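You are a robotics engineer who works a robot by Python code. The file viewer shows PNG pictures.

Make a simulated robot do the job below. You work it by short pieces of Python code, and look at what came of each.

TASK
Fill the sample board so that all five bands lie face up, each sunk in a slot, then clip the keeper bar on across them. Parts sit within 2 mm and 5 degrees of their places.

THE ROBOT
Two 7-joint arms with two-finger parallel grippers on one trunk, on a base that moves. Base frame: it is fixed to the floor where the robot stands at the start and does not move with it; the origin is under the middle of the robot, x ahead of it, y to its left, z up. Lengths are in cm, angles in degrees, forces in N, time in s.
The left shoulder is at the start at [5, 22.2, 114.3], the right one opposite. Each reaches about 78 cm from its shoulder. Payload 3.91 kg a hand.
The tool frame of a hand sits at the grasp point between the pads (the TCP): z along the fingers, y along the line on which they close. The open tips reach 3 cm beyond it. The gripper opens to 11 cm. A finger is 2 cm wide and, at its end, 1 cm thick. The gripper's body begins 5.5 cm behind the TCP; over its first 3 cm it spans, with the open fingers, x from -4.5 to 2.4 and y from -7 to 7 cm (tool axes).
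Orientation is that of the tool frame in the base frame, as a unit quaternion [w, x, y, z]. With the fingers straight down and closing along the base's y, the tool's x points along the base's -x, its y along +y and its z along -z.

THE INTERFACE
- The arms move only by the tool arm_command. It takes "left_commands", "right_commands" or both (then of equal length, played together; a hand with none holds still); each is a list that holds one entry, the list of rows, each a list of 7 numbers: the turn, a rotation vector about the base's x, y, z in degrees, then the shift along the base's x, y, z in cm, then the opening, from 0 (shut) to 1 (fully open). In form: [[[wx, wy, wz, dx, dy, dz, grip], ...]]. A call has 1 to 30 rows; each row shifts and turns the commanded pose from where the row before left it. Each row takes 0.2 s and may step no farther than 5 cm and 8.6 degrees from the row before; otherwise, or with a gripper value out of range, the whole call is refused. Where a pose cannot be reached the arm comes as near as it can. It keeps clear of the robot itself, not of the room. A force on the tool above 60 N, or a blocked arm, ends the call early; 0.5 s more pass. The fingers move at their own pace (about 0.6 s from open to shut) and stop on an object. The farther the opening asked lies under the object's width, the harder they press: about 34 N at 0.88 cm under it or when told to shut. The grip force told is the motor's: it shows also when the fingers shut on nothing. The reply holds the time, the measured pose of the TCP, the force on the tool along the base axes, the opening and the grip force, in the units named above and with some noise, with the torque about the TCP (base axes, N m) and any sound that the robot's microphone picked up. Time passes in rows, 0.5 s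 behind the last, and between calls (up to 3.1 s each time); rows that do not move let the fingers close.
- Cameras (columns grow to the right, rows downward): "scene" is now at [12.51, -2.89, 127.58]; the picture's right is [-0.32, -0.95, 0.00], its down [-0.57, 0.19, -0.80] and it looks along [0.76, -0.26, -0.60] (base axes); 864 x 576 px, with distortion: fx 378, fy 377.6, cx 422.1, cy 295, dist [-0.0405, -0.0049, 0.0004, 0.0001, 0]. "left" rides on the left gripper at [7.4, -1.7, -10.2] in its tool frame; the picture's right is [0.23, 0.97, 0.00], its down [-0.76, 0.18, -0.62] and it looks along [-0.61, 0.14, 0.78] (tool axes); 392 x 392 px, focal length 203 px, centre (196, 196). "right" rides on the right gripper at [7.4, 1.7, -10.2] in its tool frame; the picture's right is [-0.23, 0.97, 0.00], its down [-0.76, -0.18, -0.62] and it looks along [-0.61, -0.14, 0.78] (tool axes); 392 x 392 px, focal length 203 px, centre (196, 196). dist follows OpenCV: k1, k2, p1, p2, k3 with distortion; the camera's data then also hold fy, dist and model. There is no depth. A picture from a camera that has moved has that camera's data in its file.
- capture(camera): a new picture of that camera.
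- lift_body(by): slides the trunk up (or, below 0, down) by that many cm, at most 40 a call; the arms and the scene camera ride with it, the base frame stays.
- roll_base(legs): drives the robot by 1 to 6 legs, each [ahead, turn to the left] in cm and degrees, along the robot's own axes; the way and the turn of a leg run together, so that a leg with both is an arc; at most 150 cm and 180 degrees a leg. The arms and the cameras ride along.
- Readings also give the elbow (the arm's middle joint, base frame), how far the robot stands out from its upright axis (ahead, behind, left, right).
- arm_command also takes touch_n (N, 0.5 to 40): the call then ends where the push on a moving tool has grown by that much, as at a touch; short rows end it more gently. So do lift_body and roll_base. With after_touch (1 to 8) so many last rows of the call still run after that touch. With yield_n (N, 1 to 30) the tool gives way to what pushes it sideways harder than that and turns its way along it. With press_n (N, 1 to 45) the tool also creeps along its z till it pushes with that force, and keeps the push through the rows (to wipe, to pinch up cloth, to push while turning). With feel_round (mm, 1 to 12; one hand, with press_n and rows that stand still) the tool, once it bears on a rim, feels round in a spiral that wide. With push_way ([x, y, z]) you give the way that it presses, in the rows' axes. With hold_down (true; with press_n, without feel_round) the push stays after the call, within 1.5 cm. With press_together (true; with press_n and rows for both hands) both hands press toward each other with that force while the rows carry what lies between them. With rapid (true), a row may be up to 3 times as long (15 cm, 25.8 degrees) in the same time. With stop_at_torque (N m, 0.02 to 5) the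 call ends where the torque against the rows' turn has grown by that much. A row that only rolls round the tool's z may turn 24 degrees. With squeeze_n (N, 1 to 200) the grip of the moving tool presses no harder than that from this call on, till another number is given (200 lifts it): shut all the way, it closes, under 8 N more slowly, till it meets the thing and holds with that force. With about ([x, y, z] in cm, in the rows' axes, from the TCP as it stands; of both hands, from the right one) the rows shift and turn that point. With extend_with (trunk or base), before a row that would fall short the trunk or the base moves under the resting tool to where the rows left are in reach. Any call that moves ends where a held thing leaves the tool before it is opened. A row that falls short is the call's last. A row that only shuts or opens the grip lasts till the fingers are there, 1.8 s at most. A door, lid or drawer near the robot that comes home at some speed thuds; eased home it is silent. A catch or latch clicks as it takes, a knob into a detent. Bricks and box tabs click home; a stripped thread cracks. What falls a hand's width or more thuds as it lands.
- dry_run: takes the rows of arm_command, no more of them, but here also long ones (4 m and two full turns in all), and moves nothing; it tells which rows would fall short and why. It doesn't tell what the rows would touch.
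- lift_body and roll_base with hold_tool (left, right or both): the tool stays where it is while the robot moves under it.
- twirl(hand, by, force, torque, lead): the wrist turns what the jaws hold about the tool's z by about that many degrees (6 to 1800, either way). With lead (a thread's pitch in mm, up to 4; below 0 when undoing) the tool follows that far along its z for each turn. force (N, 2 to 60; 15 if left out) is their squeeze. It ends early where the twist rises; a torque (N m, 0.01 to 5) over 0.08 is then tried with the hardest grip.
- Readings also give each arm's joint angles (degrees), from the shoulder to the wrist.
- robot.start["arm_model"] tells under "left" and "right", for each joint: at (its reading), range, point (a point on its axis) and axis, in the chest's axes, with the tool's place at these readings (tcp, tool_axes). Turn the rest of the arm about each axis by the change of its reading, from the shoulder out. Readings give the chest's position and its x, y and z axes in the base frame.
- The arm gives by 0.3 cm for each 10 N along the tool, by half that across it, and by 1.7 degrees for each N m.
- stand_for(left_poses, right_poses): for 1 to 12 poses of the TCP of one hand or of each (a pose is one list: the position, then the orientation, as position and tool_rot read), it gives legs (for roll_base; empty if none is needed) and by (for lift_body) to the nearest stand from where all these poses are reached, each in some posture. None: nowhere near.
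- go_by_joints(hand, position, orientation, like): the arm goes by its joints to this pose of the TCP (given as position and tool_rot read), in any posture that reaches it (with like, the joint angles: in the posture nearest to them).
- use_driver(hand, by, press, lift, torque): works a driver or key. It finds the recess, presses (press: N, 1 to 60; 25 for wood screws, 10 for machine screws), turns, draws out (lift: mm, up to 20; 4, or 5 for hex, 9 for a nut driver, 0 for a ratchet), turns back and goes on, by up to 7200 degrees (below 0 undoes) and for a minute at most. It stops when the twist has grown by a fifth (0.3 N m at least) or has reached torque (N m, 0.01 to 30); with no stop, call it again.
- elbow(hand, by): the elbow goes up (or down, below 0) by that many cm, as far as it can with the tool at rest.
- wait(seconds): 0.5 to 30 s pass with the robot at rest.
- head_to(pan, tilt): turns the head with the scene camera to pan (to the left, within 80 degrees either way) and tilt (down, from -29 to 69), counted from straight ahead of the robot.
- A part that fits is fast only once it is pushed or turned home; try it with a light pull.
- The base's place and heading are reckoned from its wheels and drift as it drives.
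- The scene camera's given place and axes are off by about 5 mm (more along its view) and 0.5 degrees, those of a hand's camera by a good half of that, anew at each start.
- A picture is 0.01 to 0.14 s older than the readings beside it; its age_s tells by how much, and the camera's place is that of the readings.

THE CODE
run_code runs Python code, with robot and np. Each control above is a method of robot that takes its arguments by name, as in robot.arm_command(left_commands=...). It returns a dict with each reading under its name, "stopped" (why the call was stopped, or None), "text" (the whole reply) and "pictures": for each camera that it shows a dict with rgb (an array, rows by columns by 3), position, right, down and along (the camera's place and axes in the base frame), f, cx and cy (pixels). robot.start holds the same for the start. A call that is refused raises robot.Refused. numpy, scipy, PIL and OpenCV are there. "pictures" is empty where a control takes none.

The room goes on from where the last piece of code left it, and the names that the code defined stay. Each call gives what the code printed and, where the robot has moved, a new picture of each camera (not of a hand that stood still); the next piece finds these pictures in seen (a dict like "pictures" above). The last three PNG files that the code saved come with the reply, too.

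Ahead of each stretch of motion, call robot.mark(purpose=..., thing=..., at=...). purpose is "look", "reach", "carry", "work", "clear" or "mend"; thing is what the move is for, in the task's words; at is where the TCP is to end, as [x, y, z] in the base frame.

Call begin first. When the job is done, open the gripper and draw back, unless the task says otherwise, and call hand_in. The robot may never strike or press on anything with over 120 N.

Request:
begin()

```text
The code runs in /workdir/runs/start0.
time: 0.0
left_position: [38.9, 10.9, 112.04]
left_tool_rot: [0.0, 0.0, 1.0, 0.0]
left_wrist_force: [0.6, -0.2, 0.5]
left_ft_torque: [0.01, 0.01, -0.04]
left_opening: 10.97
left_grasp_force: 0.1
left_joint angles: [105.8, 32.7, -76.8, 103.2, -71.3, 107.5, -105.0]
left_elbow: [29.94, 36.83, 121.69]
right_position: [28.29, -19.22, 110.56]
right_tool_rot: [0.001, 0.0, 1.0, 0.0]
right_wrist_force: [0.4, -0.4, -0.4]
right_ft_torque: [-0.02, -0.02, 0.0]
right_opening: 10.96
right_grasp_force: 0.0
right_joint angles: [-18.1, 132.2, 46.2, 131.1, -46.5, 78.4, -119.5]
right_elbow: [12.79, -43.32, 133.92]
trunk travel left (down, up): [-38.5, 9.7]
robot x, y, heading: [0.06, 0.07, -0.0]
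stands out: [43.4, 29.3, 43.0, 50.4]
chest position: [-0.06, -0.02, 114.36]
chest axes: [[1.0, 0.0, 0.0], [0.0, 1.0, 0.0], [0.0, 0.0, 1.0]]
head pan, tilt: [-18.8, 36.8]
at 0 s; pictures: scene, right, left
```

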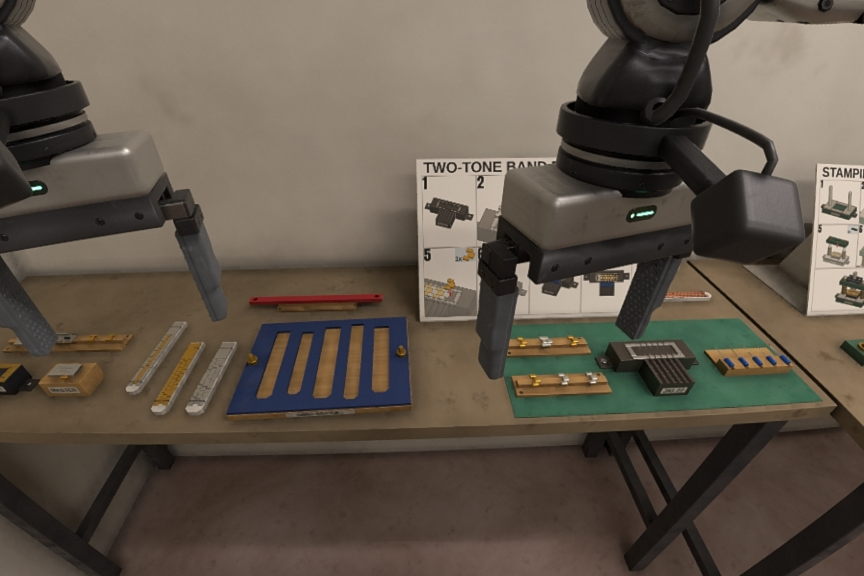

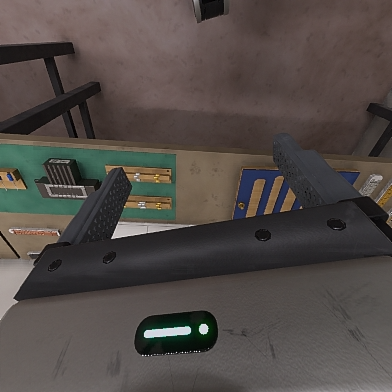

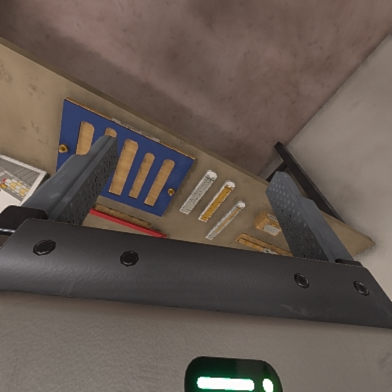

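```python
from PIL import Image
import cv2
print(robot.start.keys())
P=robot.start['pictures']
for k,v in P.items():
    print(k,{a:(b if a!='rgb' else b.shape) for a,b in v.items()})
def crop(p,box,s,name):
    im=Image.fromarray(p['rgb']).crop(box)
    im=im.resize((int(im.width*s),int(im.height*s)),Image.BICUBIC); im.save(name)
crop(P['scene'],(0,270,440,450),3.5,'a.png')
crop(P['scene'],(420,140,864,450),3,'b.png')
crop(P['left'],(0,60,392,290),3.5,'c.png')
print(robot.start['arm_model'])
print([x for x in dir(robot) if not x.startswith('_')])
```

```text
dict_keys(['stopped', 'text', 'time', 'left_position', 'left_tool_rot', 'left_wrist_force', 'left_ft_torque', 'left_opening', 'left_grasp_force', 'left_joint angles', 'left_elbow', 'right_position', 'right_tool_rot', 'right_wrist_force', 'right_ft_torque', 'right_opening', 'right_grasp_force', 'right_joint angles', 'right_elbow', 'trunk travel left (down, up)', 'robot x, y, heading', 'stands out', 'chest position', 'chest axes', 'head pan, tilt', 'pictures', 'arm_model'])
scene {'position': array([ 12.51,  -2.89, 127.58]), 'right': array([-0.3222, -0.9467,  0.    ]), 'down': array([-0.5668,  0.1929, -0.8009]), 'along': array([ 0.7582, -0.2581, -0.5988]), 'f': 378.0, 'cx': 422.1, 'cy': 295.0, 'fy': 377.6, 'dist': array([-0.0405, -0.0049,  0.0004,  0.0001,  0.    ]), 'model': 'radial', 'age_s': 0.045, 'rgb': (576, 864, 3)}
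right {'position': array([ 20.78, -17.5 , 120.78]), 'right': array([0.2279, 0.9737, 0.001 ]), 'down': array([ 0.7605, -0.1787,  0.6243]), 'along': array([ 0.608 , -0.1415, -0.7812]), 'f': 202.9, 'cx': 196.0, 'cy': 196.0, 'age_s': 0.032, 'rgb': (392, 392, 3)}
left {'position': array([ 31.56,   9.16, 122.26]), 'right': array([-2.279e-01,  9.736e-01,  4.000e-04]), 'down': array([0.761 , 0.1779, 0.6239]), 'along': array([ 0.6073,  0.1424, -0.7816]), 'f': 202.9, 'cx': 196.0, 'cy': 196.0, 'age_s': 0.051, 'rgb': (392, 392, 3)}
{'left': {'at': [105.76, 32.73, -76.79, 103.24, -71.32, 107.48, -104.98], 'range': [[-66.0, 170.0], [-23.0, 147.0], [-147.0, 147.0], [2.0, 144.0], [-164.0, 164.0], [-115.0, 115.0], [-172.0, 172.0]], 'point': [[5.0, 15.78, 0.0], [5.0, 22.22, 0.0], [12.23, 27.05, 2.04], [29.98, 36.68, 7.52], [34.04, 28.87, 10.91], [38.89, 10.83, 16.8], [38.89, 10.83, 11.3]], 'axis': [[0.0, -1.0, 0.0], [-0.2715, 0.0, 0.9624], [-0.8096, -0.5407, -0.2284], [0.3833, -0.1922, -0.9034], [-0.2474, 0.921, -0.3009], [0.9658, 0.2594, -0.0001], [-0.0001, 0.0005, 1.0]], 'slides': [False, False, False, False, False, False, False], 'tcp': [38.89, 10.82, -2.2], 'tool_axes': [[-1.0, -0.0009, -0.0001], [-0.0009, 1.0, -0.0005], [0.0001, -0.0005, -1.0]]}, 'right': {'at': [-18.09, 132.17, 46.24, 131.1, -46.54, 78.44, -119.5], 'range': [[-66.0, 170.0], [-23.0, 147.0], [-147.0, 147.0], [2.0, 144.0], [-164.0, 164.0], [-115.0, 115.0], [-172.0, 172.0]], 'point': [[5.0, -15.78, 0.0], [5.0, -22.22, 0.0], [6.86, -28.84, 5.7], [12.85, -43.31, 19.58], [18.71, -35.93, 19.1], [28.18, -19.23, 15.22], [28.18, -19.22, 9.72]], 'axis': [[0.0, -1.0, 0.0], [-0.9505, 0.0, 0.3106], [0.2085, -0.7411, 0.6382], [-0.5273, 0.4644, 0.7115], [0.4836, 0.8526, -0.1981], [-0.8698, 0.4934, 0.0001], [0.0011, 0.0021, -1.0]], 'slides':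 [False, False, False, False, False, False, False], 'tcp': [28.2, -19.19, -3.78], 'tool_axes': [[-1.0, 0.0011, -0.0011], [0.0011, 1.0, 0.0021], [0.0011, 0.0021, -1.0]]}}
['Refused', 'start']
at 0 s; pictures: a.png, b.png, c.png
```

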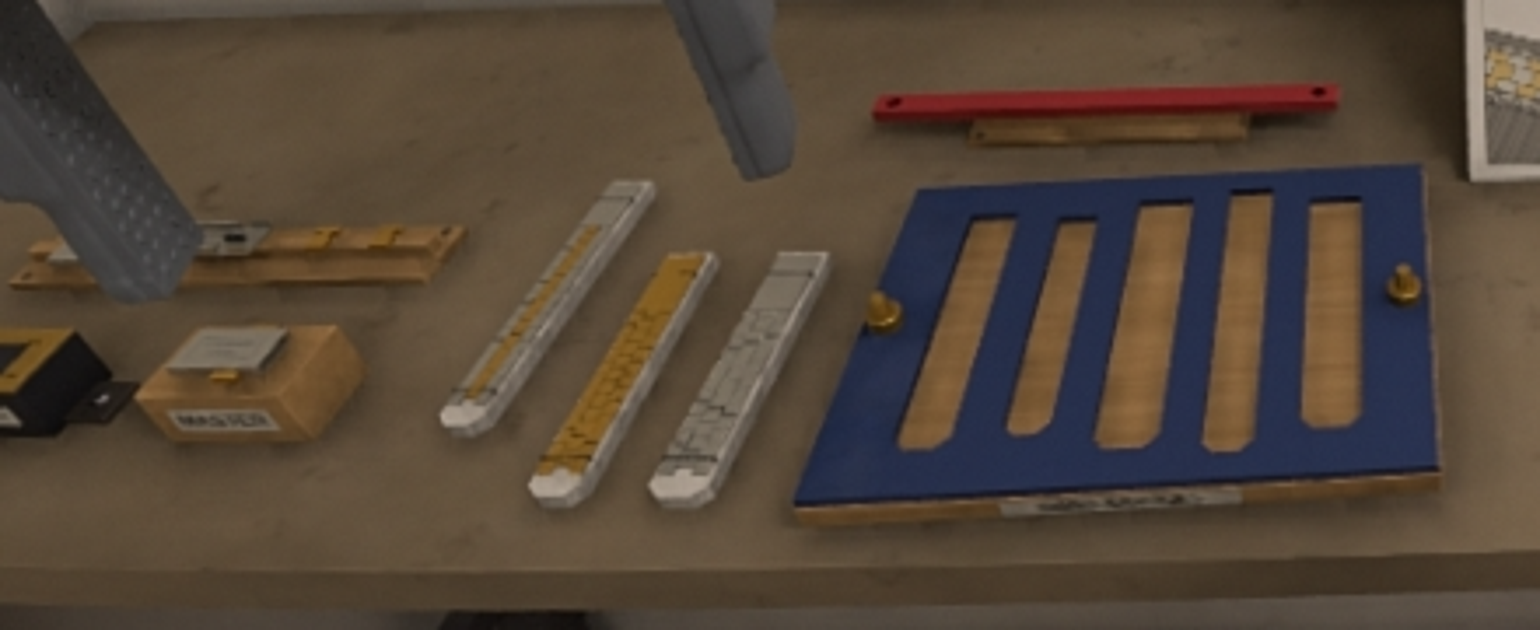

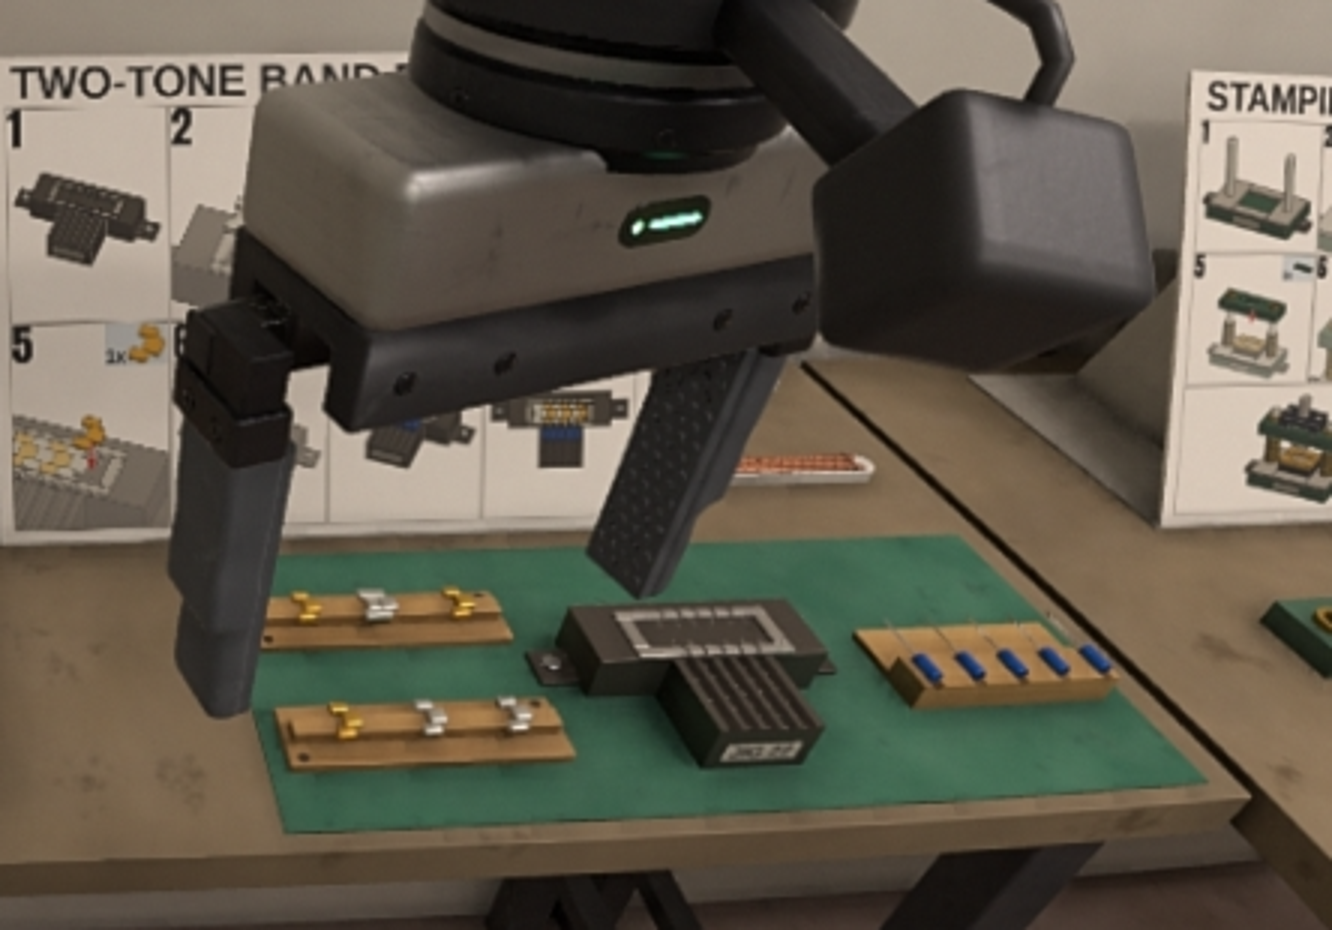

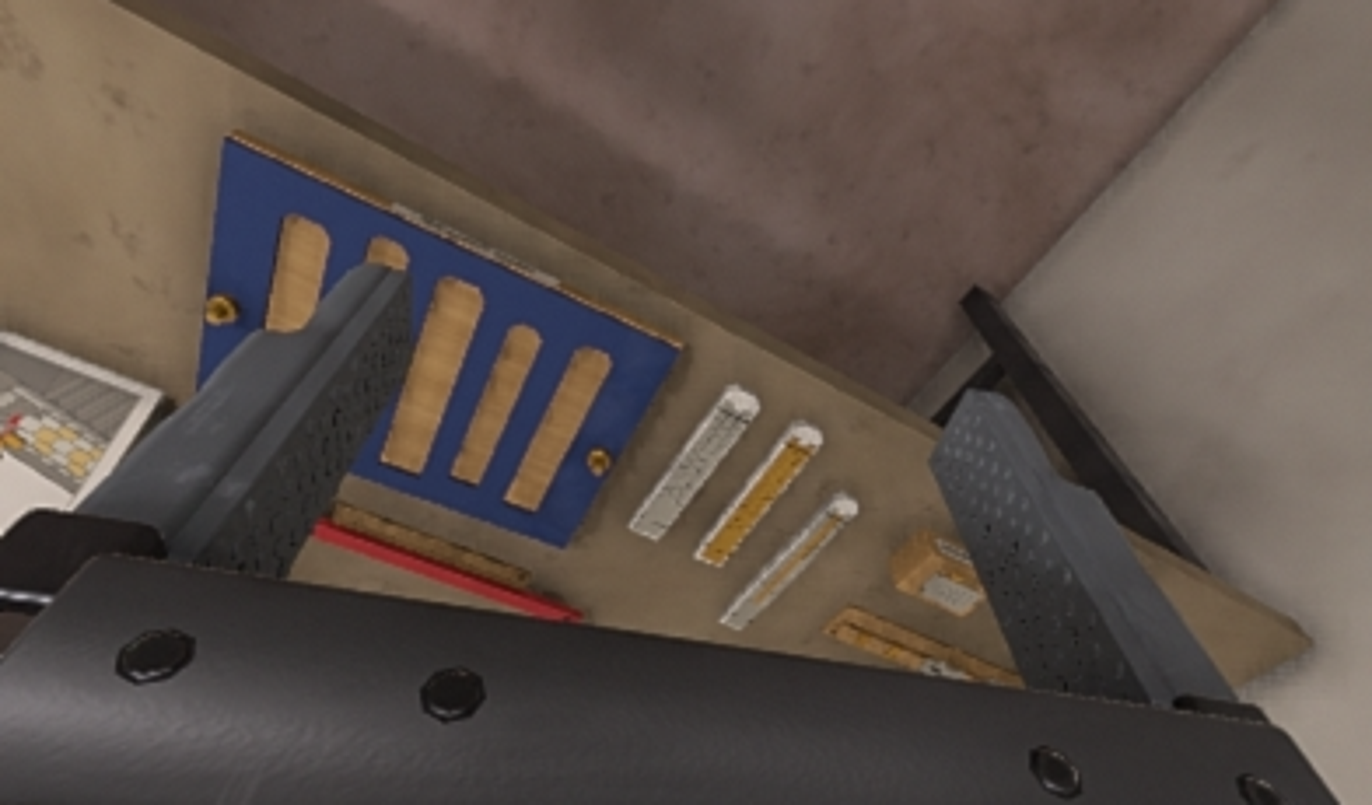

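```python
def ray(p,u,v):
    if 'dist' in p:
        K=np.array([[p['f'],0,p['cx']],[0,p['fy'],p['cy']],[0,0,1]])
        x,y=cv2.undistortPointsIter(np.array([[[u,v]]],float),K,np.array(p['dist']),None,None,(3,50,1e-9))[0,0]
    else:
        x,y=(u-p['cx'])/p['f'],(v-p['cy'])/p['f']
    d=np.array(p['along'])+x*np.array(p['right'])+y*np.array(p['down'])
    return np.array(p['position'],float),d/np.linalg.norm(d)
def onz(p,u,v,z):
    o,d=ray(p,u,v); return o+d*(z-o[2])/d[2]
def tri(obs):
    A=np.zeros((3,3));b=np.zeros(3);rs=[]
    for p,u,v in obs:
        o,d=ray(p,u,v);M=np.eye(3)-np.outer(d,d);A+=M;b+=M@o;rs.append((o,M))
    X=np.linalg.solve(A,b)
    return X,[float(np.linalg.norm(M@(X-o))) for o,M in rs]
def proj(p,X):
    X=np.asarray(X,float)-p['position']
    z=X@p['along'];x=X@p['right']/z;y=X@p['down']/z
    if 'dist' in p:
        k1,k2,p1,p2,k3=p['dist'];r2=x*x+y*y;c=1+k1*r2+k2*r2*r2
        x,y=x*c+2*p1*x*y+p2*(r2+2*x*x),y*c+p1*(r2+2*y*y)+2*p2*x*y
    return np.stack([p['cx']+p['f']*x,p['cy']+p.get('fy',p['f'])*y],-1)
np.set_printoptions(precision=2,suppress=True,linewidth=150)
S=P['scene'];L=P['left'];R=P['right']
def s_(x,y):return (S,x/3.5-.5,270+y/3.5-.5)
def l_(x,y):return (L,x/3.5-.5,60+y/3.5-.5)
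for n,a,b in [('board near left',(797,497),(680,347)),('near right',(1440,465),(226,139)),('far left',(918,190),(563,548)),('band3 tip',(680,485),(741,403)),('band2',(557,485),(805,436)),('band1',(463,413),(843,507))]:
    print(n,tri([s_(*a),l_(*b)]))
for n,u,v in [('copper end',711,296),('table front',300,428),('table front r',835,404),('table front l',0,432),('table back',300,267),('poster l',419,321),('table back r',689,260)]:
    print(n,onz(S,u,v,80))
crop(R,(0,120,392,290),3.5,'a.png')
```

```text
board near left (array([53.15, 13.51, 81.32]), [0.21935422087592027, 0.21935422087590503])
near right (array([ 46.47, -12.7 ,  81.25]), [0.007370793028353416, 0.007370793028373866])
far left (array([73.35,  8.57, 80.54]), [0.08089828326808608, 0.08089828326808861])
band3 tip (array([57.5 , 19.17, 79.17]), [0.007795359371060159, 0.007795359371066903])
band2 (array([59.26, 24.6 , 79.1 ]), [0.006622416356966485, 0.006622416356963485])
band1 (array([65.22, 29.86, 79.07]), [0.020270201335477266, 0.02027020133547584])
copper end [ 52.41 -82.16  80.  ]
table front [48.15  3.53 80.  ]
table front r [ 23.99 -76.49  80.  ]
table front l [60.73 47.38 80.  ]
table back [92.39  0.18 80.  ]
poster l [ 65.03 -20.14  80.  ]
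table back r [ 65.25 -90.32  80.  ]
at 0 s; pictures: a.png
```

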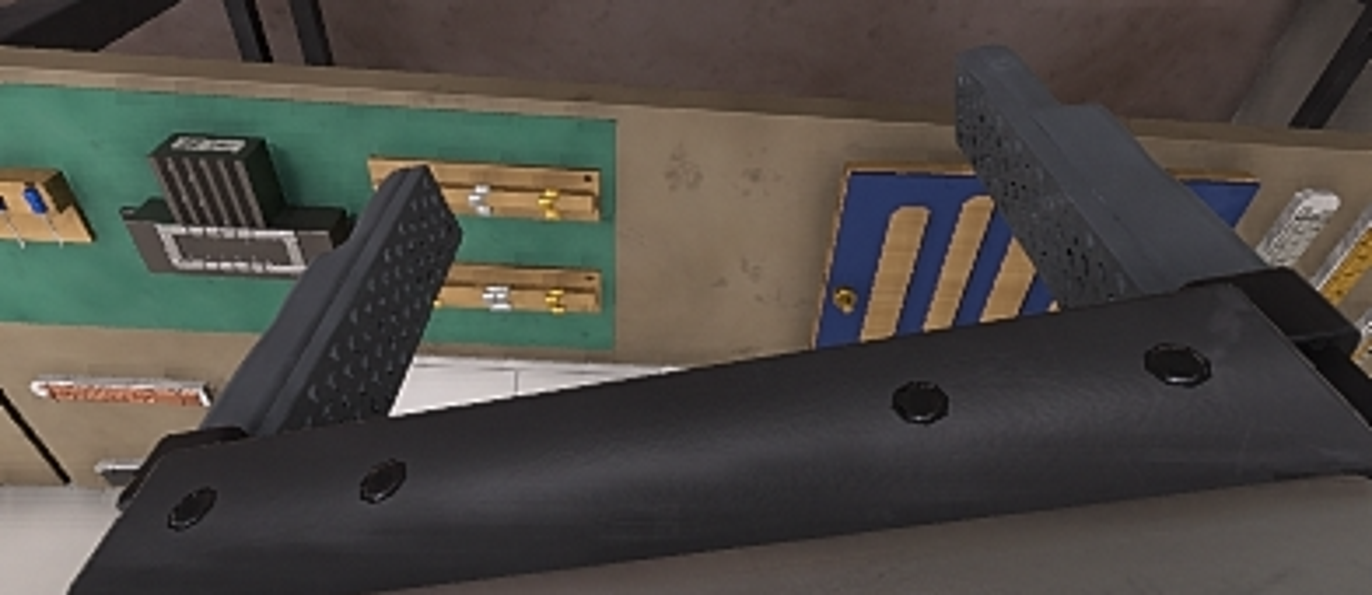

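```python
def cap(cam,n=6):
    ims=[];
    for i in range(n):
        r=robot.capture(camera=cam); p=r['pictures'][cam]; ims.append(p)
    q=dict(ims[-1]); q['f32']=np.mean([p['rgb'].astype(np.float32) for p in ims],0)
    q['rgb']=np.clip(q['f32']+.5,0,255).astype(np.uint8)
    for k in ('position','right','down','along'):
        q[k]=np.mean([p[k] for p in ims],0)
    q['pos_sd']=np.std([p['position'] for p in ims],0)
    q['r']=r
    return q
S0=cap('scene');L0=cap('left');R0=cap('right')
print(S0['r']['text']); print(S0['pos_sd'],L0['pos_sd'])
def ortho(p,c,ang,w,h,z,res,name=None):
    # image up = direction ang (deg), right = ang-90
    a=np.radians(ang);ex=np.array([np.cos(a),np.sin(a),0]);ey=np.array([-np.sin(a),np.cos(a),0])
    W,H=int(w*res),int(h*res)
    uu,vv=np.meshgrid(np.arange(W),np.arange(H))
    X=np.array([c[0],c[1],z])+((H/2-vv)/res)[...,None]*ex+((W/2-uu)/res)[...,None]*ey
    m=proj(p,X).astype(np.float32)
    o=cv2.remap(p['rgb'],m[...,0],m[...,1],cv2.INTER_CUBIC)
    if name: Image.fromarray(o).save(name)
    return o
ortho(S0,(66,10),-16.5,64,44,80,22,'a.png')
ortho(L0,(66,10),-16.5,64,44,80,22,'b.png')
ortho(R0,(50,-60),-16.5,80,60,80,16,'c.png')
```

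```text
taken
[0. 0. 0.] [0. 0. 0.]
at 0 s; pictures: a.png, b.png, c.png
```

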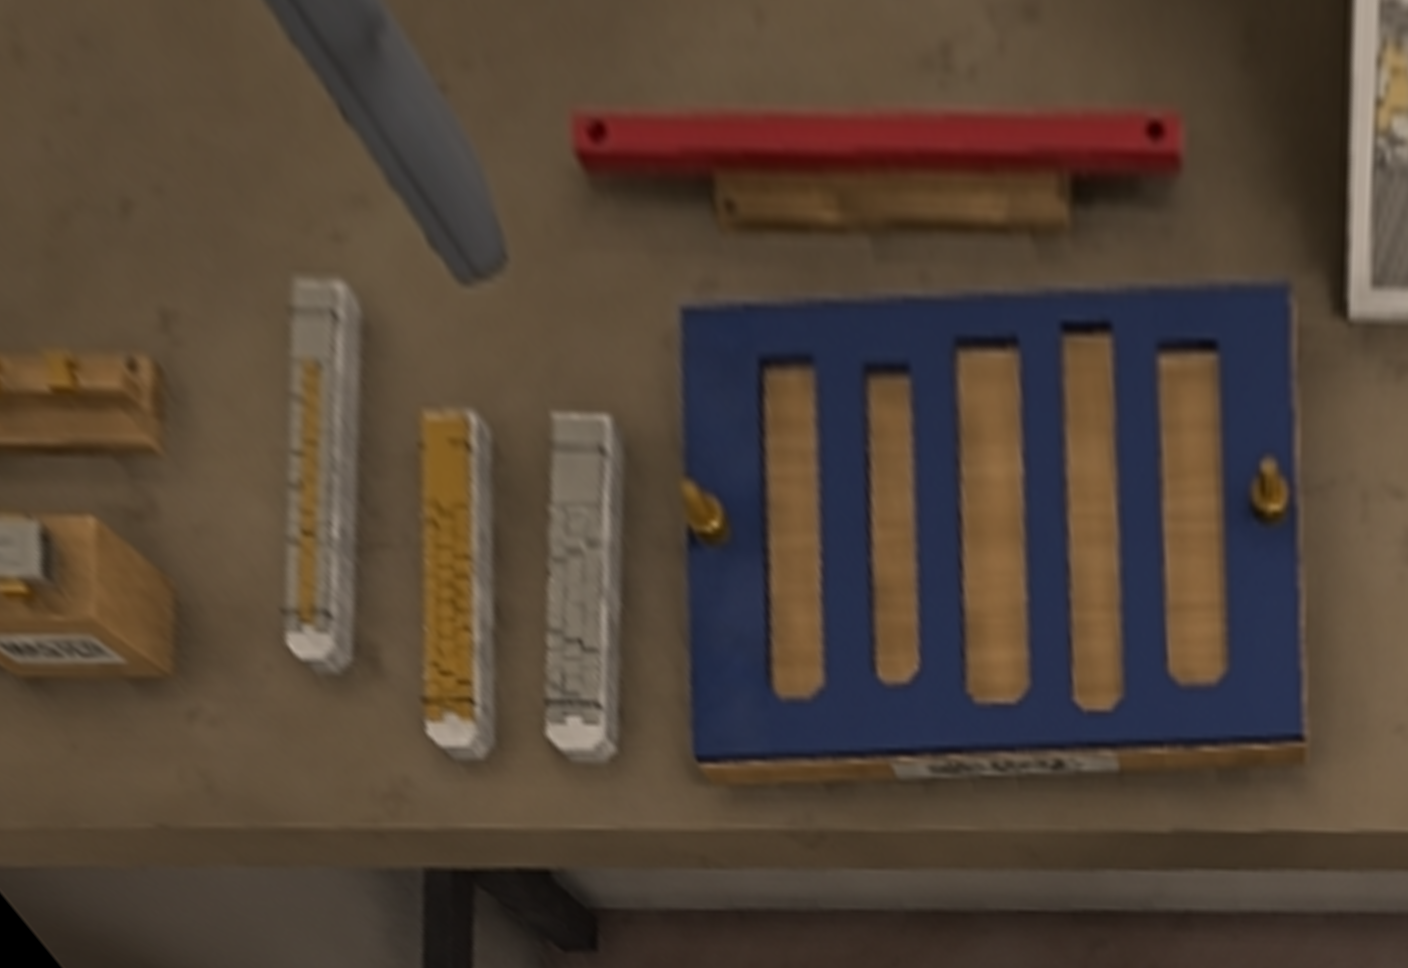

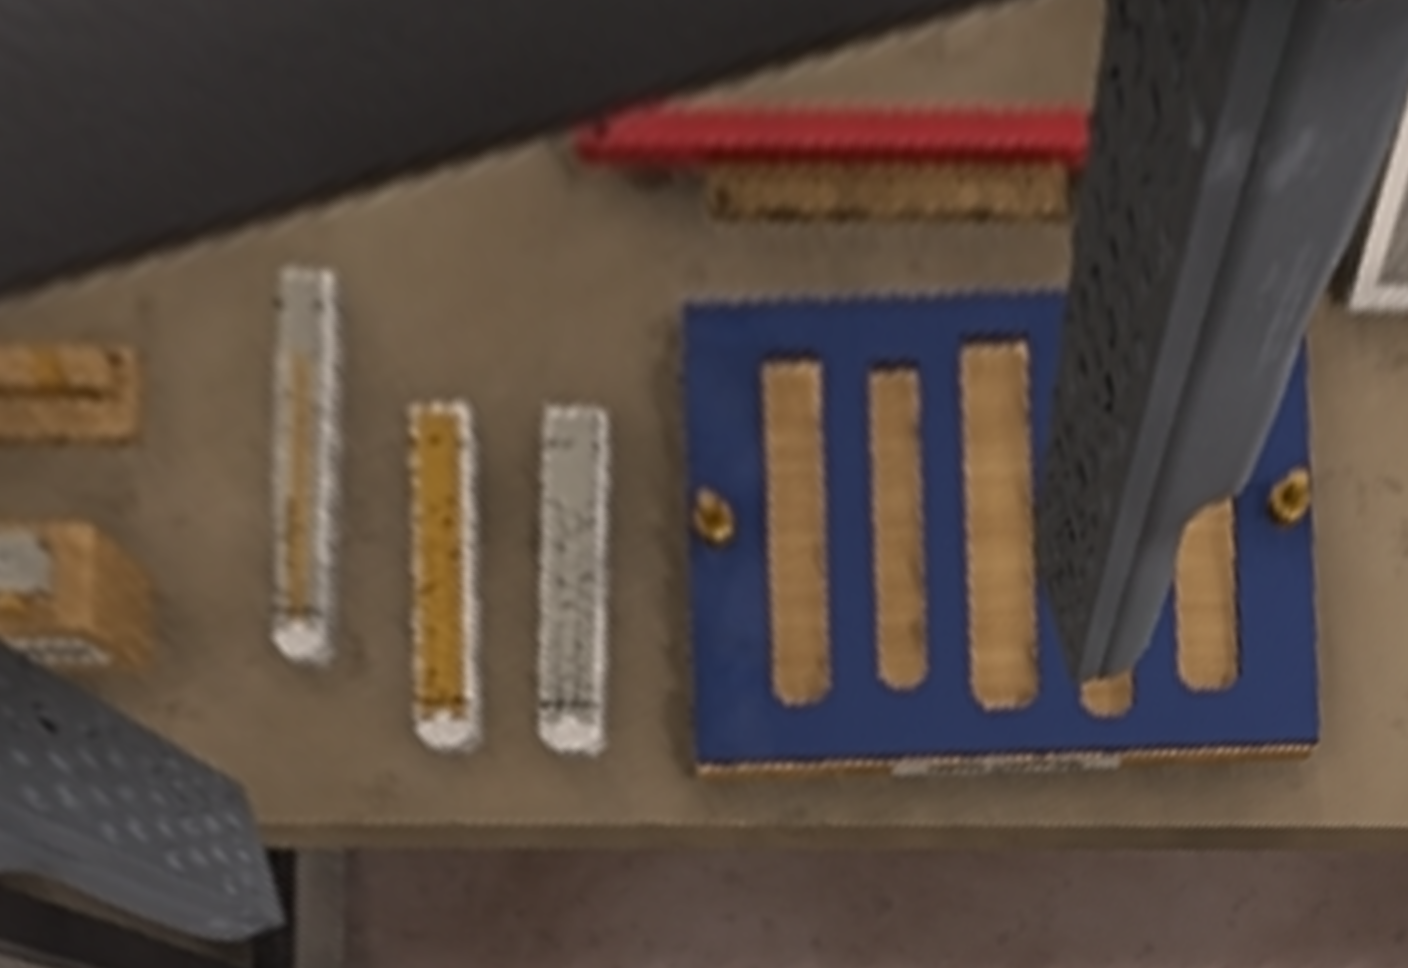

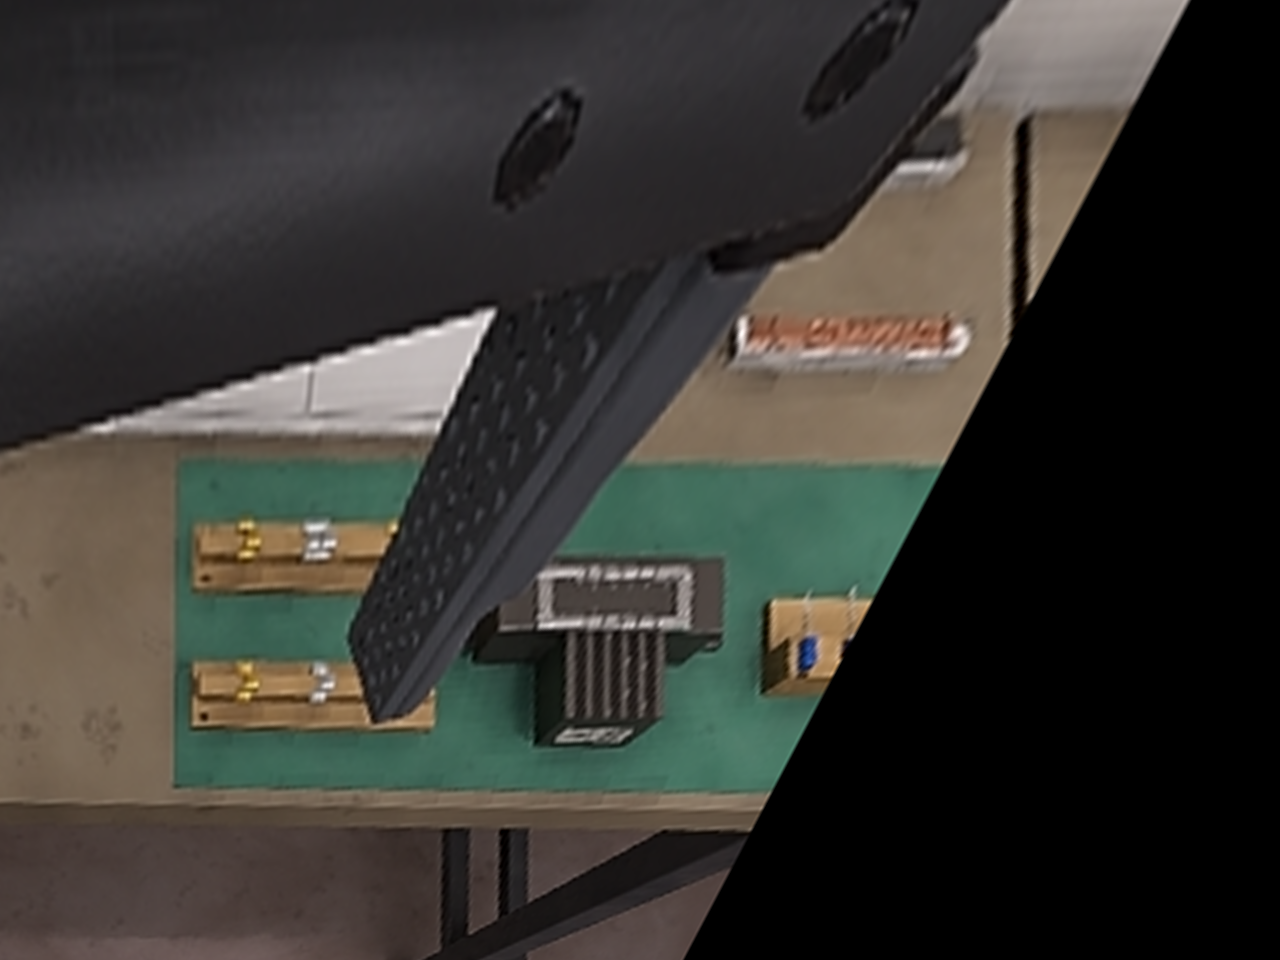

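```python
from scipy.spatial.transform import Rotation as Rot
TA=np.radians(-16.5)
def uv(X): return np.array([X[0]*np.cos(TA)+X[1]*np.sin(TA),-X[0]*np.sin(TA)+X[1]*np.cos(TA),X[2]])
def xy(U): return np.array([U[0]*np.cos(TA)-U[1]*np.sin(TA),U[0]*np.sin(TA)+U[1]*np.cos(TA),U[2]])
for n,p,u,v,z in [('wall base',S0,400,449,0),('wall base',S0,250,454,0),('leg fr',S0,636,571,0),('leg br',S0,592,456,0),('leg bl',S0,165,469,0),('leg fr top',S0,785,422,77),('leg fr top',S0,760,424,77),('base bit',R0,210,20,10),('base bit',R0,210,20,0),('leg fr R',R0,100,88,0),('leg2 R',R0,74,48,0),('leg fl L',L0,277,144,0),('poster l',S0,419,321,79.5),('poster r',S0,617,316,79.5)]:
    X=onz(p,u,v,z);print(n,X,uv(X))
def Rz(a): return Rot.from_euler('z',a,degrees=True)
RD=Rot.from_quat([0,1,0,0])
def q_of(R): x,y,z,w=R.as_quat(); return [float(w),float(x),float(y),float(z)]
def R_of(q): return Rot.from_quat([q[1],q[2],q[3],q[0]])
q=q_of(Rz(-16.5)*RD)
poses=[list(map(float,xy(U)))+q for U in [(58,34.5,82.5),(64,46.5,82.5),(61,7,84),(61,25,84),(77,21,85),(61,25,95)]]
print(robot.stand_for(left_poses=poses))
im=S0['f32'];Image.fromarray(np.clip(255*(im/255)**.55,0,255).astype(np.uint8)).resize((1512,1008),Image.BICUBIC).save('a.png')
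crop(R0,(0,0,392,392),2.5,'b.png')
```

```text
wall base [ 87.39 -19.83   0.  ] [89.43  5.81  0.  ]
wall base [102.58  32.72  -0.  ] [89.06 60.51 -0.  ]
leg fr [ 26.89 -73.56   0.  ] [ 46.67 -62.9    0.  ]
leg br [ 61.79 -84.78   0.  ] [ 83.33 -63.73   0.  ]
leg bl [105.63  62.03   0.  ] [83.66 89.48  0.  ]
leg fr top [ 25.73 -68.73  77.  ] [ 44.19 -58.59  77.  ]
leg fr top [ 27.03 -64.35  77.  ] [ 44.19 -54.02  77.  ]
base bit [ 17.77 -10.74  10.  ] [20.09 -5.25 10.  ]
base bit [ 17.5  -10.13   0.  ] [19.65 -4.74  0.  ]
leg fr R [ 31.12 -72.48   0.  ] [ 50.42 -60.66   0.  ]
leg2 R [ 12.6  -75.75   0.  ] [ 33.6  -69.05   0.  ]
leg fl L [73.29 72.21  0.  ] [49.76 90.06  0.  ]
poster l [ 65.58 -20.32  79.5 ] [68.65 -0.86 79.5 ]
poster r [ 54.21 -58.23  79.5 ] [ 68.52 -40.44  79.5 ]
{'stopped': None, 'text': 'legs: [[30.0, 0.0], [0.0, -15.0]]\nby: 0.0', 'legs': [[30.0, 0.0], [0.0, -15.0]], 'by': 0.0, 'pictures': {}}
at 0 s; pictures: scene, a.png, b.png
```

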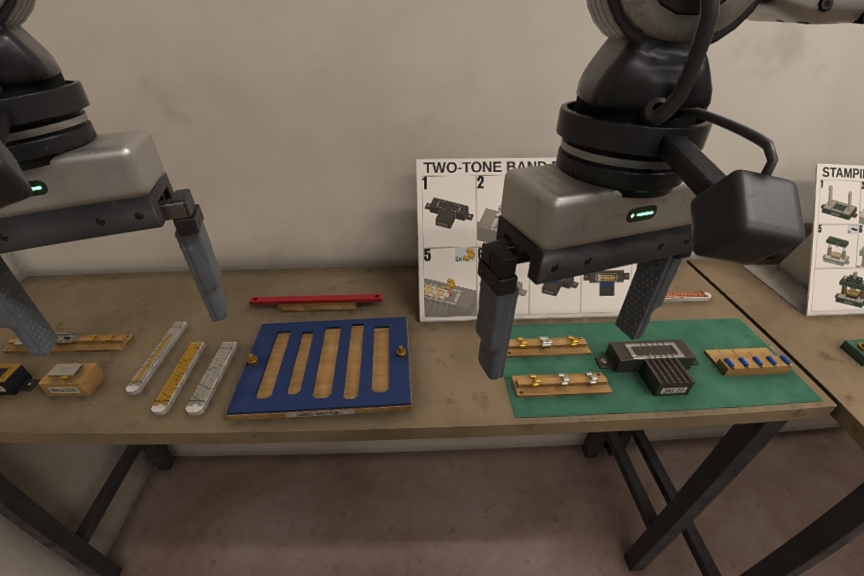

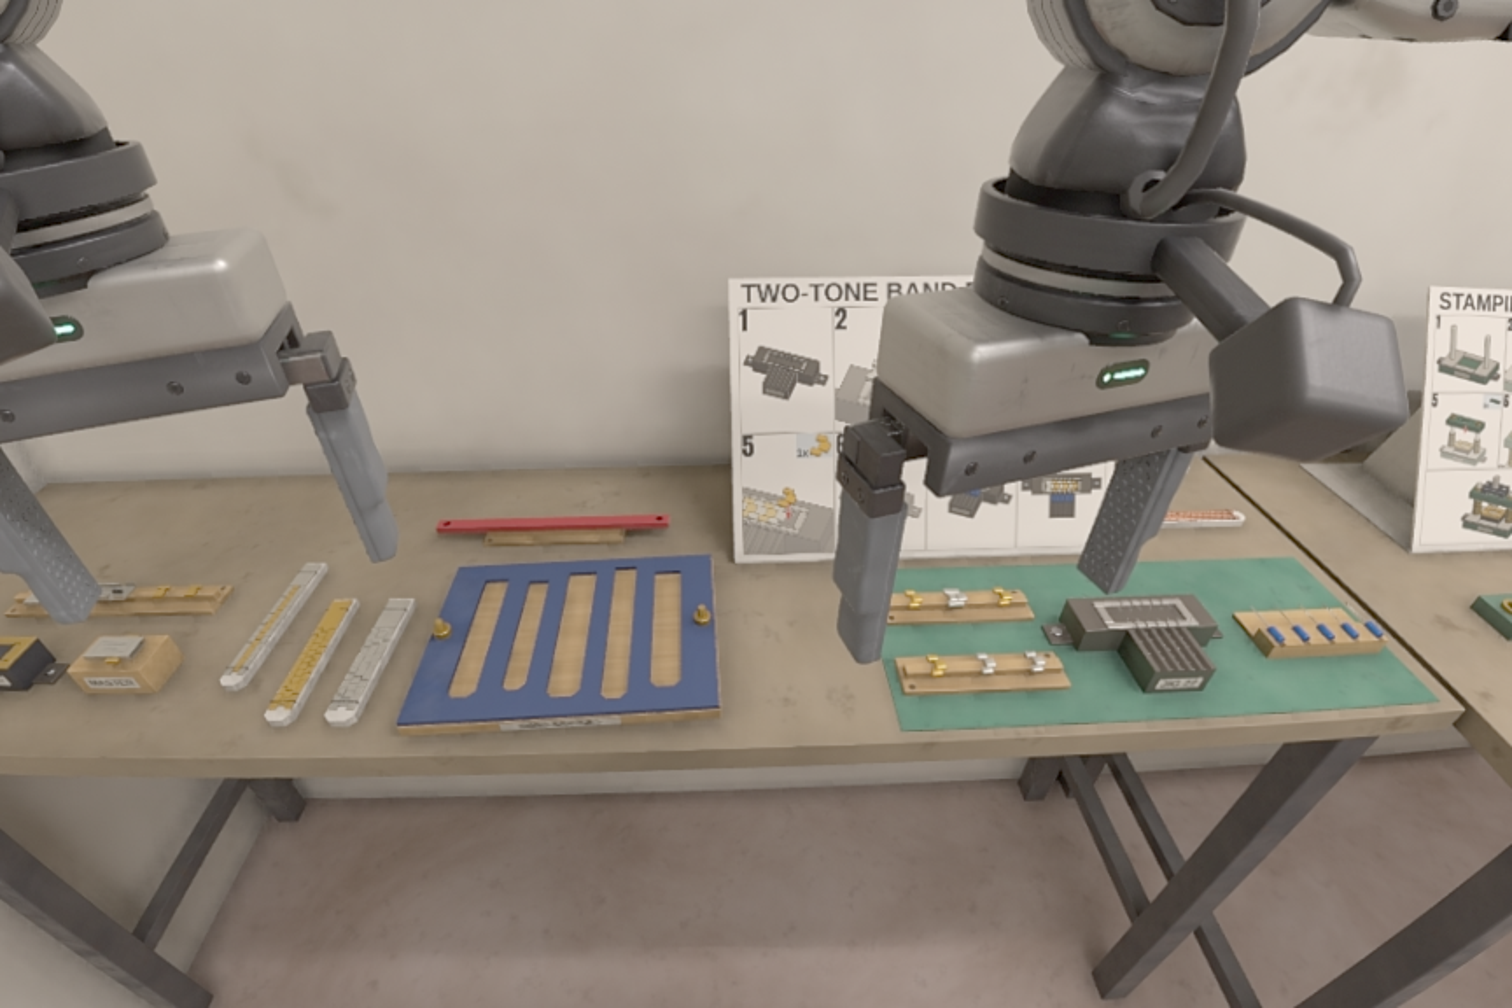

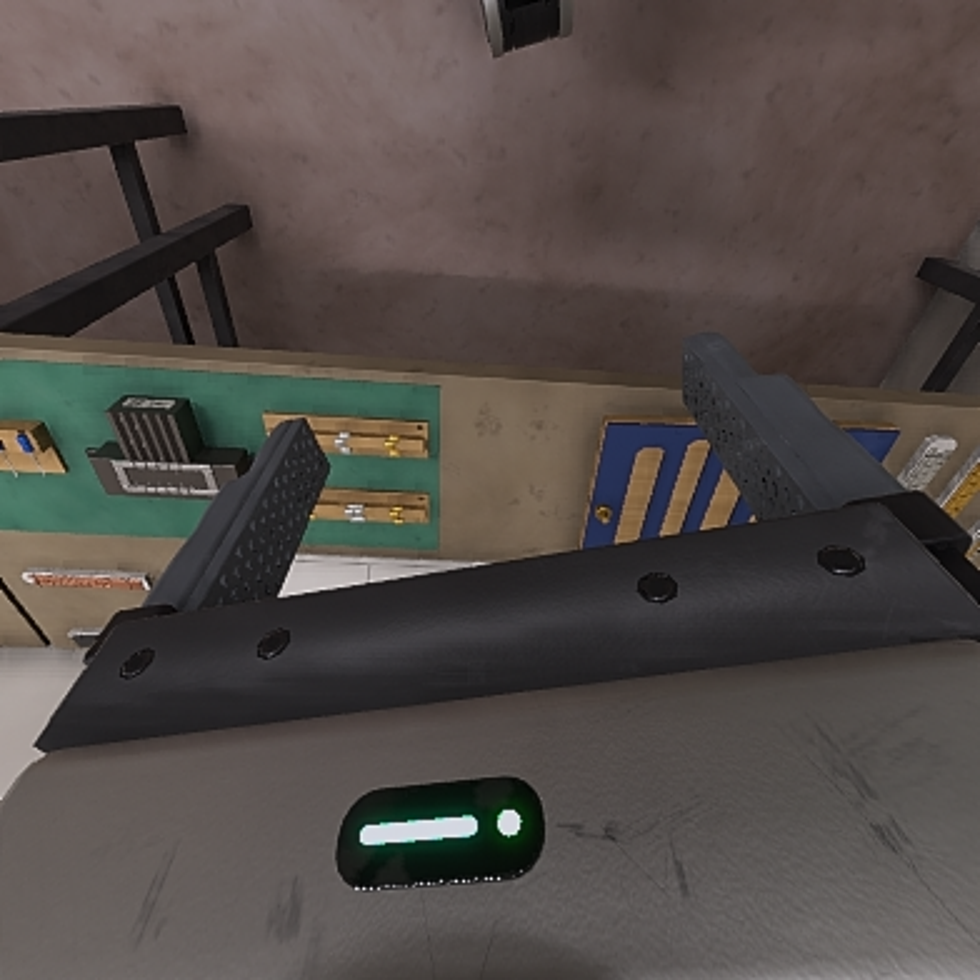

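```python
robot.mark(purpose="look",thing="sample board",at=[38.9,10.9,112.0])
r=robot.head_to(pan=8,tilt=66)
print(r['text'])
S1=cap('scene',3)
print({k:S1[k] for k in ('position','right','down','along')})
def gam(im,g=.6): return np.clip(255*(im/255.)**g,0,255).astype(np.uint8)
Image.fromarray(gam(S1['f32'])).resize((1296,864),Image.BICUBIC).save('a.png')
```

```text
time: 1.3
left_position: [38.9, 10.9, 112.04]
left_tool_rot: [0.0, -0.001, 1.0, 0.0]
left_wrist_force: [-0.4, 0.5, -0.8]
left_ft_torque: [-0.02, 0.0, -0.01]
left_opening: 10.97
left_grasp_force: 0.1
left_joint angles: [105.8, 32.7, -76.8, 103.2, -71.3, 107.5, -105.0]
left_elbow: [29.94, 36.83, 121.69]
right_position: [28.29, -19.22, 110.56]
right_tool_rot: [0.001, 0.0, 1.0, 0.0]
right_wrist_force: [0.2, 0.1, -0.5]
right_ft_torque: [0.04, -0.04, 0.0]
right_opening: 10.96
right_grasp_force: 0.0
right_joint angles: [-18.1, 132.2, 46.2, 131.1, -46.5, 78.4, -119.5]
right_elbow: [12.79, -43.32, 133.92]
trunk travel left (down, up): [-38.5, 9.7]
robot x, y, heading: [0.06, 0.07, -0.0]
stands out: [43.4, 29.3, 43.0, 50.4]
chest position: [-0.06, -0.02, 114.36]
chest axes: [[1.0, 0.0, 0.0], [0.0, 1.0, 0.0], [0.0, 0.0, 1.0]]
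head pan, tilt: [8.0, 65.9]
{'position': array([ 10.04,   0.85, 123.65]), 'right': array([ 0.14, -0.99,  0.  ]), 'down': array([-0.9 , -0.13, -0.41]), 'along': array([ 0.4 ,  0.06, -0.91])}
at 1 s; pictures: scene, a.png
```

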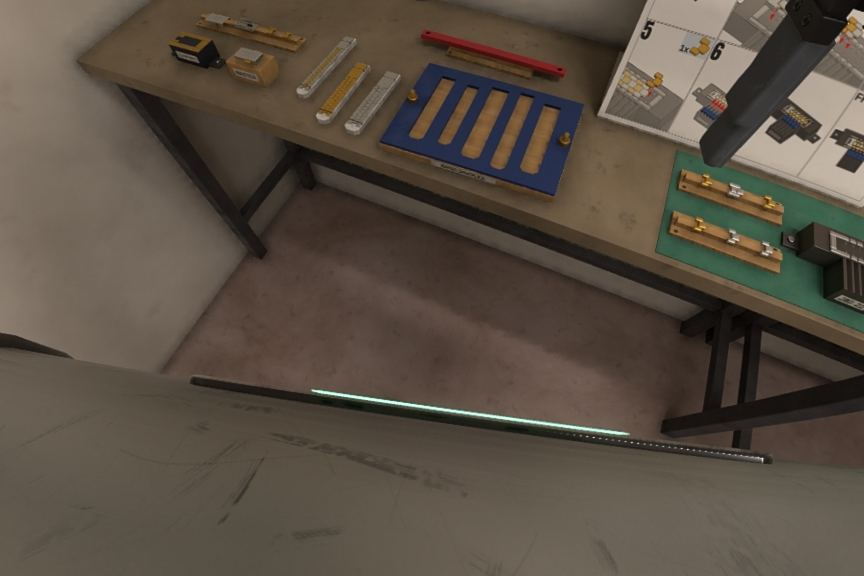

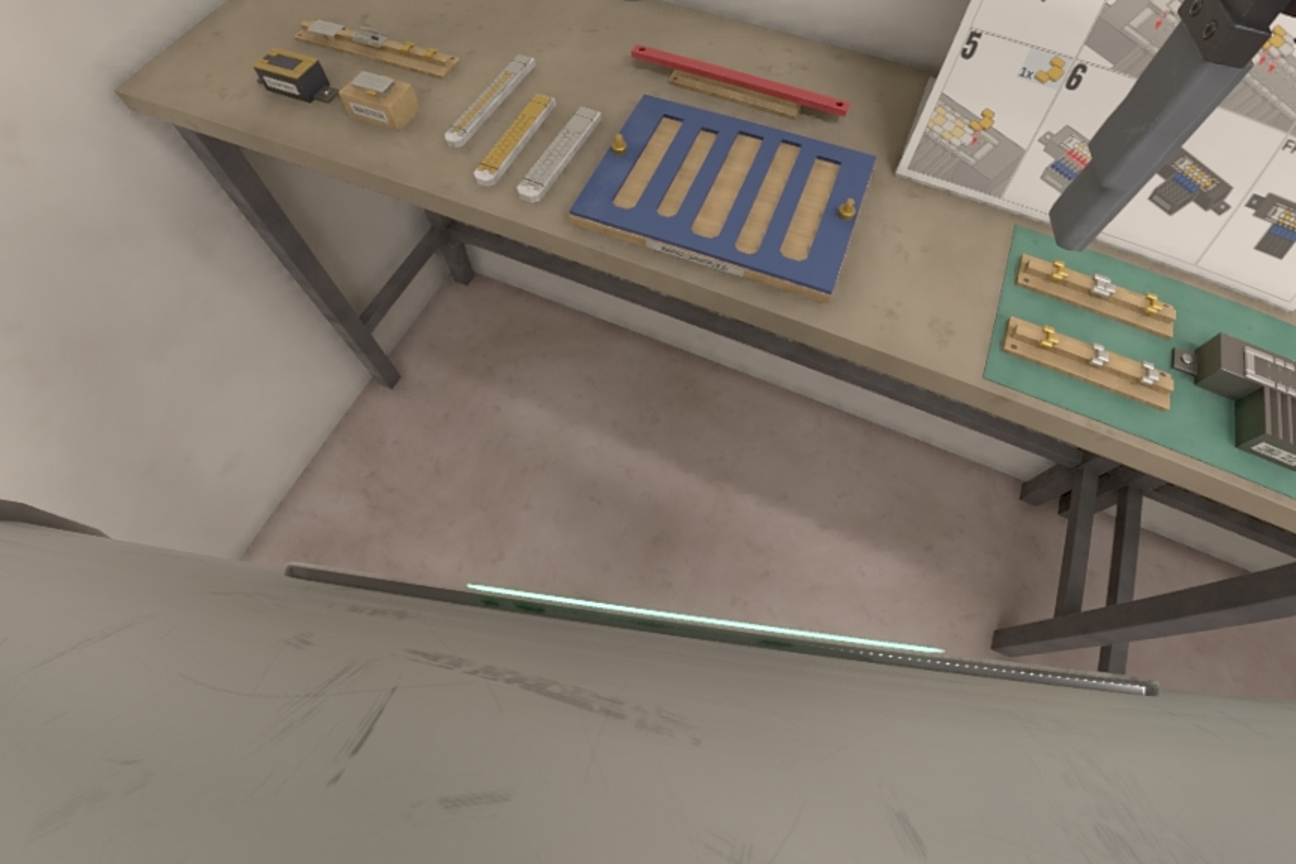

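```python
from scipy.optimize import least_squares
AM=robot.start['arm_model']
def rodr(a,t):
    K=np.array([[0,-a[2],a[1]],[a[2],0,-a[0]],[-a[1],a[0],0]]);return np.eye(3)+np.sin(t)*K+(1-np.cos(t))*K@K
AMn={h:dict(at=np.array(m['at']),pt=np.array(m['point']),ax=np.array(m['axis'])/np.linalg.norm(m['axis'],axis=1)[:,None],tcp=np.array(m['tcp']),T=np.array(m['tool_axes']).T,rg=np.array(m['range'])) for h,m in AM.items()}
def fk(h,q):
    m=AMn[h];Rm=np.eye(3);t=np.zeros(3);pts=[]
    for i in range(7):
        pts.append(Rm@m['pt'][i]+t)
        Ri=rodr(m['ax'][i],np.radians(q[i]-m['at'][i]))
        t=t+Rm@(m['pt'][i]-Ri@m['pt'][i]);Rm=Rm@Ri
    return Rm@m['tcp']+t,Rm@m['T'],np.array(pts)
def ik(h,p,Rt,q0,w=0.004,mg=4):
    m=AMn[h]
    def f(q):
        a,b,_=fk(h,q)
        return np.r_[a-p,20*Rot.from_matrix(b@Rt.T).as_rotvec(),w*(q-q0)]
    s=least_squares(f,np.clip(q0,m['rg'][:,0]+mg+.1,m['rg'][:,1]-mg-.1),bounds=(m['rg'][:,0]+mg,m['rg'][:,1]-mg),max_nfev=60)
    return s.x,np.linalg.norm(s.fun[:6])
for j4 in (2,15,30,45,60):
    q=AMn['left']['at'].copy();q[3]=j4;_,_,pts=fk('left',q);print(j4,np.linalg.norm(pts[5]-pts[1]))
T=[('left','two-tone',(64,46.5,82.5),180),('left','slot5',(61,7,84),182),('left','slot1',(61,25,84),182),('left','bar',(77,21,85),90),('left','barput',(61,16,85),92),
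   ('right','copper',(74.5,-57,82.5),-90),('right','dark',(83,-57,82.5),-90),('right','slot2',(60.5,20.5,84),-178),('right','slot3',(60.5,16,84),-178)]
def test(st,zc=114.36):
    print('stand',st)
    for h,n,U,yaw in T:
        p=Rz(-st[2]).apply(np.array(U)-[st[0],st[1],zc]);Rt=(Rz(yaw-st[2])*RD).as_matrix()
        q0=np.array([90,30,-76,70,-71,95,0.]) if h=='left' else np.array([90,30,76,70,71,95,0.])
        best=None
        for qq in (q0,q0*[1,1,1,1,-1,1,1],q0*[1,1,-1,1,-1,1,1]):
            q,e=ik(h,p,Rt,qq)
            if best is None or e<best[1]-.02:best=(q,e)
        q,e=best;pts=fk(h,q)[2]
        print(' ',h,n,'err %.2f'%e,'d %.1f'%np.linalg.norm(pts[5]-pts[1]),q.round(0),'elbow',(Rz(st[2]).apply(pts[3])+[st[0],st[1],zc]).round(0))
test((27,-7,22));test((29,-5,20))
```

```text
2 58.62571292432145
15 58.58589614776634
30 57.60479762293562
45 55.63834627729616
60 52.72021992937627
stand (27, -7, 22)
  left two-tone err 0.00 d 52.8 [ 76.  44. -91.  60. -94.  76.  -6.] elbow [ 36.  42. 109.]
  left slot5 err 0.01 d 40.3 [  72.   16.  -92.  101. -108.   87.   66.] elbow [ 47.  32. 105.]
  left slot1 err 0.01 d 40.5 [  74.   42.  -90.  101. -104.   82.   40.] elbow [ 37.  41. 108.]
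  left bar err 0.01 d 54.9 [ 81.   8. -95.  49. -93.  79. -70.] elbow [ 50.  29. 109.]
  left barput err 0.00 d 39.1 [  79.   30.  -97.  104. -102.   81.  -34.] elbow [ 43.  38. 109.]
  right copper err 0.01 d 48.3 [ 126.   51.  139.   77.   19.   37. -145.] elbow [ 63. -42. 123.]
  right dark err 0.01 d 54.7 [  73.   31.  100.   50.  101.   80. -152.] elbow [ 68. -33. 107.]
  right slot2 err 0.01 d 51.9 [  48.  -19.  -54.   64. -150.  106.   80.] elbow [56. -7. 97.]
  right slot3 err 0.01 d 47.9 [  44.  -11.  -55.   78. -149.  111.   82.] elbow [ 57. -11.  94.]
stand (29, -5, 20)
  left two-tone err 0.00 d 49.4 [ 74.  53. -90.  73. -96.  75.   1.] elbow [ 36.  45. 109.]
  left slot5 err 0.01 d 38.2 [  70.   17.  -92.  107. -110.   88.   72.] elbow [ 49.  33. 104.]
  left slot1 err 0.01 d 37.5 [  72.   45.  -89.  109. -106.   82.   46.] elbow [ 39.  43. 107.]
  left bar err 0.00 d 52.1 [ 81.  15. -95.  63. -95.  79. -61.] elbow [ 51.  33. 109.]
  left barput err 0.00 d 36.4 [  78.   32.  -97.  111. -104.   81.  -28.] elbow [ 45.  40. 109.]
  right copper err 0.01 d 48.4 [ 126.   52.  139.   77.   18.   37. -146.] elbow [ 64. -42. 123.]
  right dark err 0.01 d 54.6 [  73.   31.  100.   51.  101.   80. -154.] elbow [ 69. -32. 107.]
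  right slot2 err 0.01 d 49.9 [  43.  -19.  -55.   71. -153.  110.   80.] elbow [56. -7. 95.]
  right slot3 err 0.01 d 46.0 [  44.   -8.  -61.   85. -143.  111.   88.] elbow [ 59. -11.  94.]
at 1 s; pictures: none, as the robot has not moved
```

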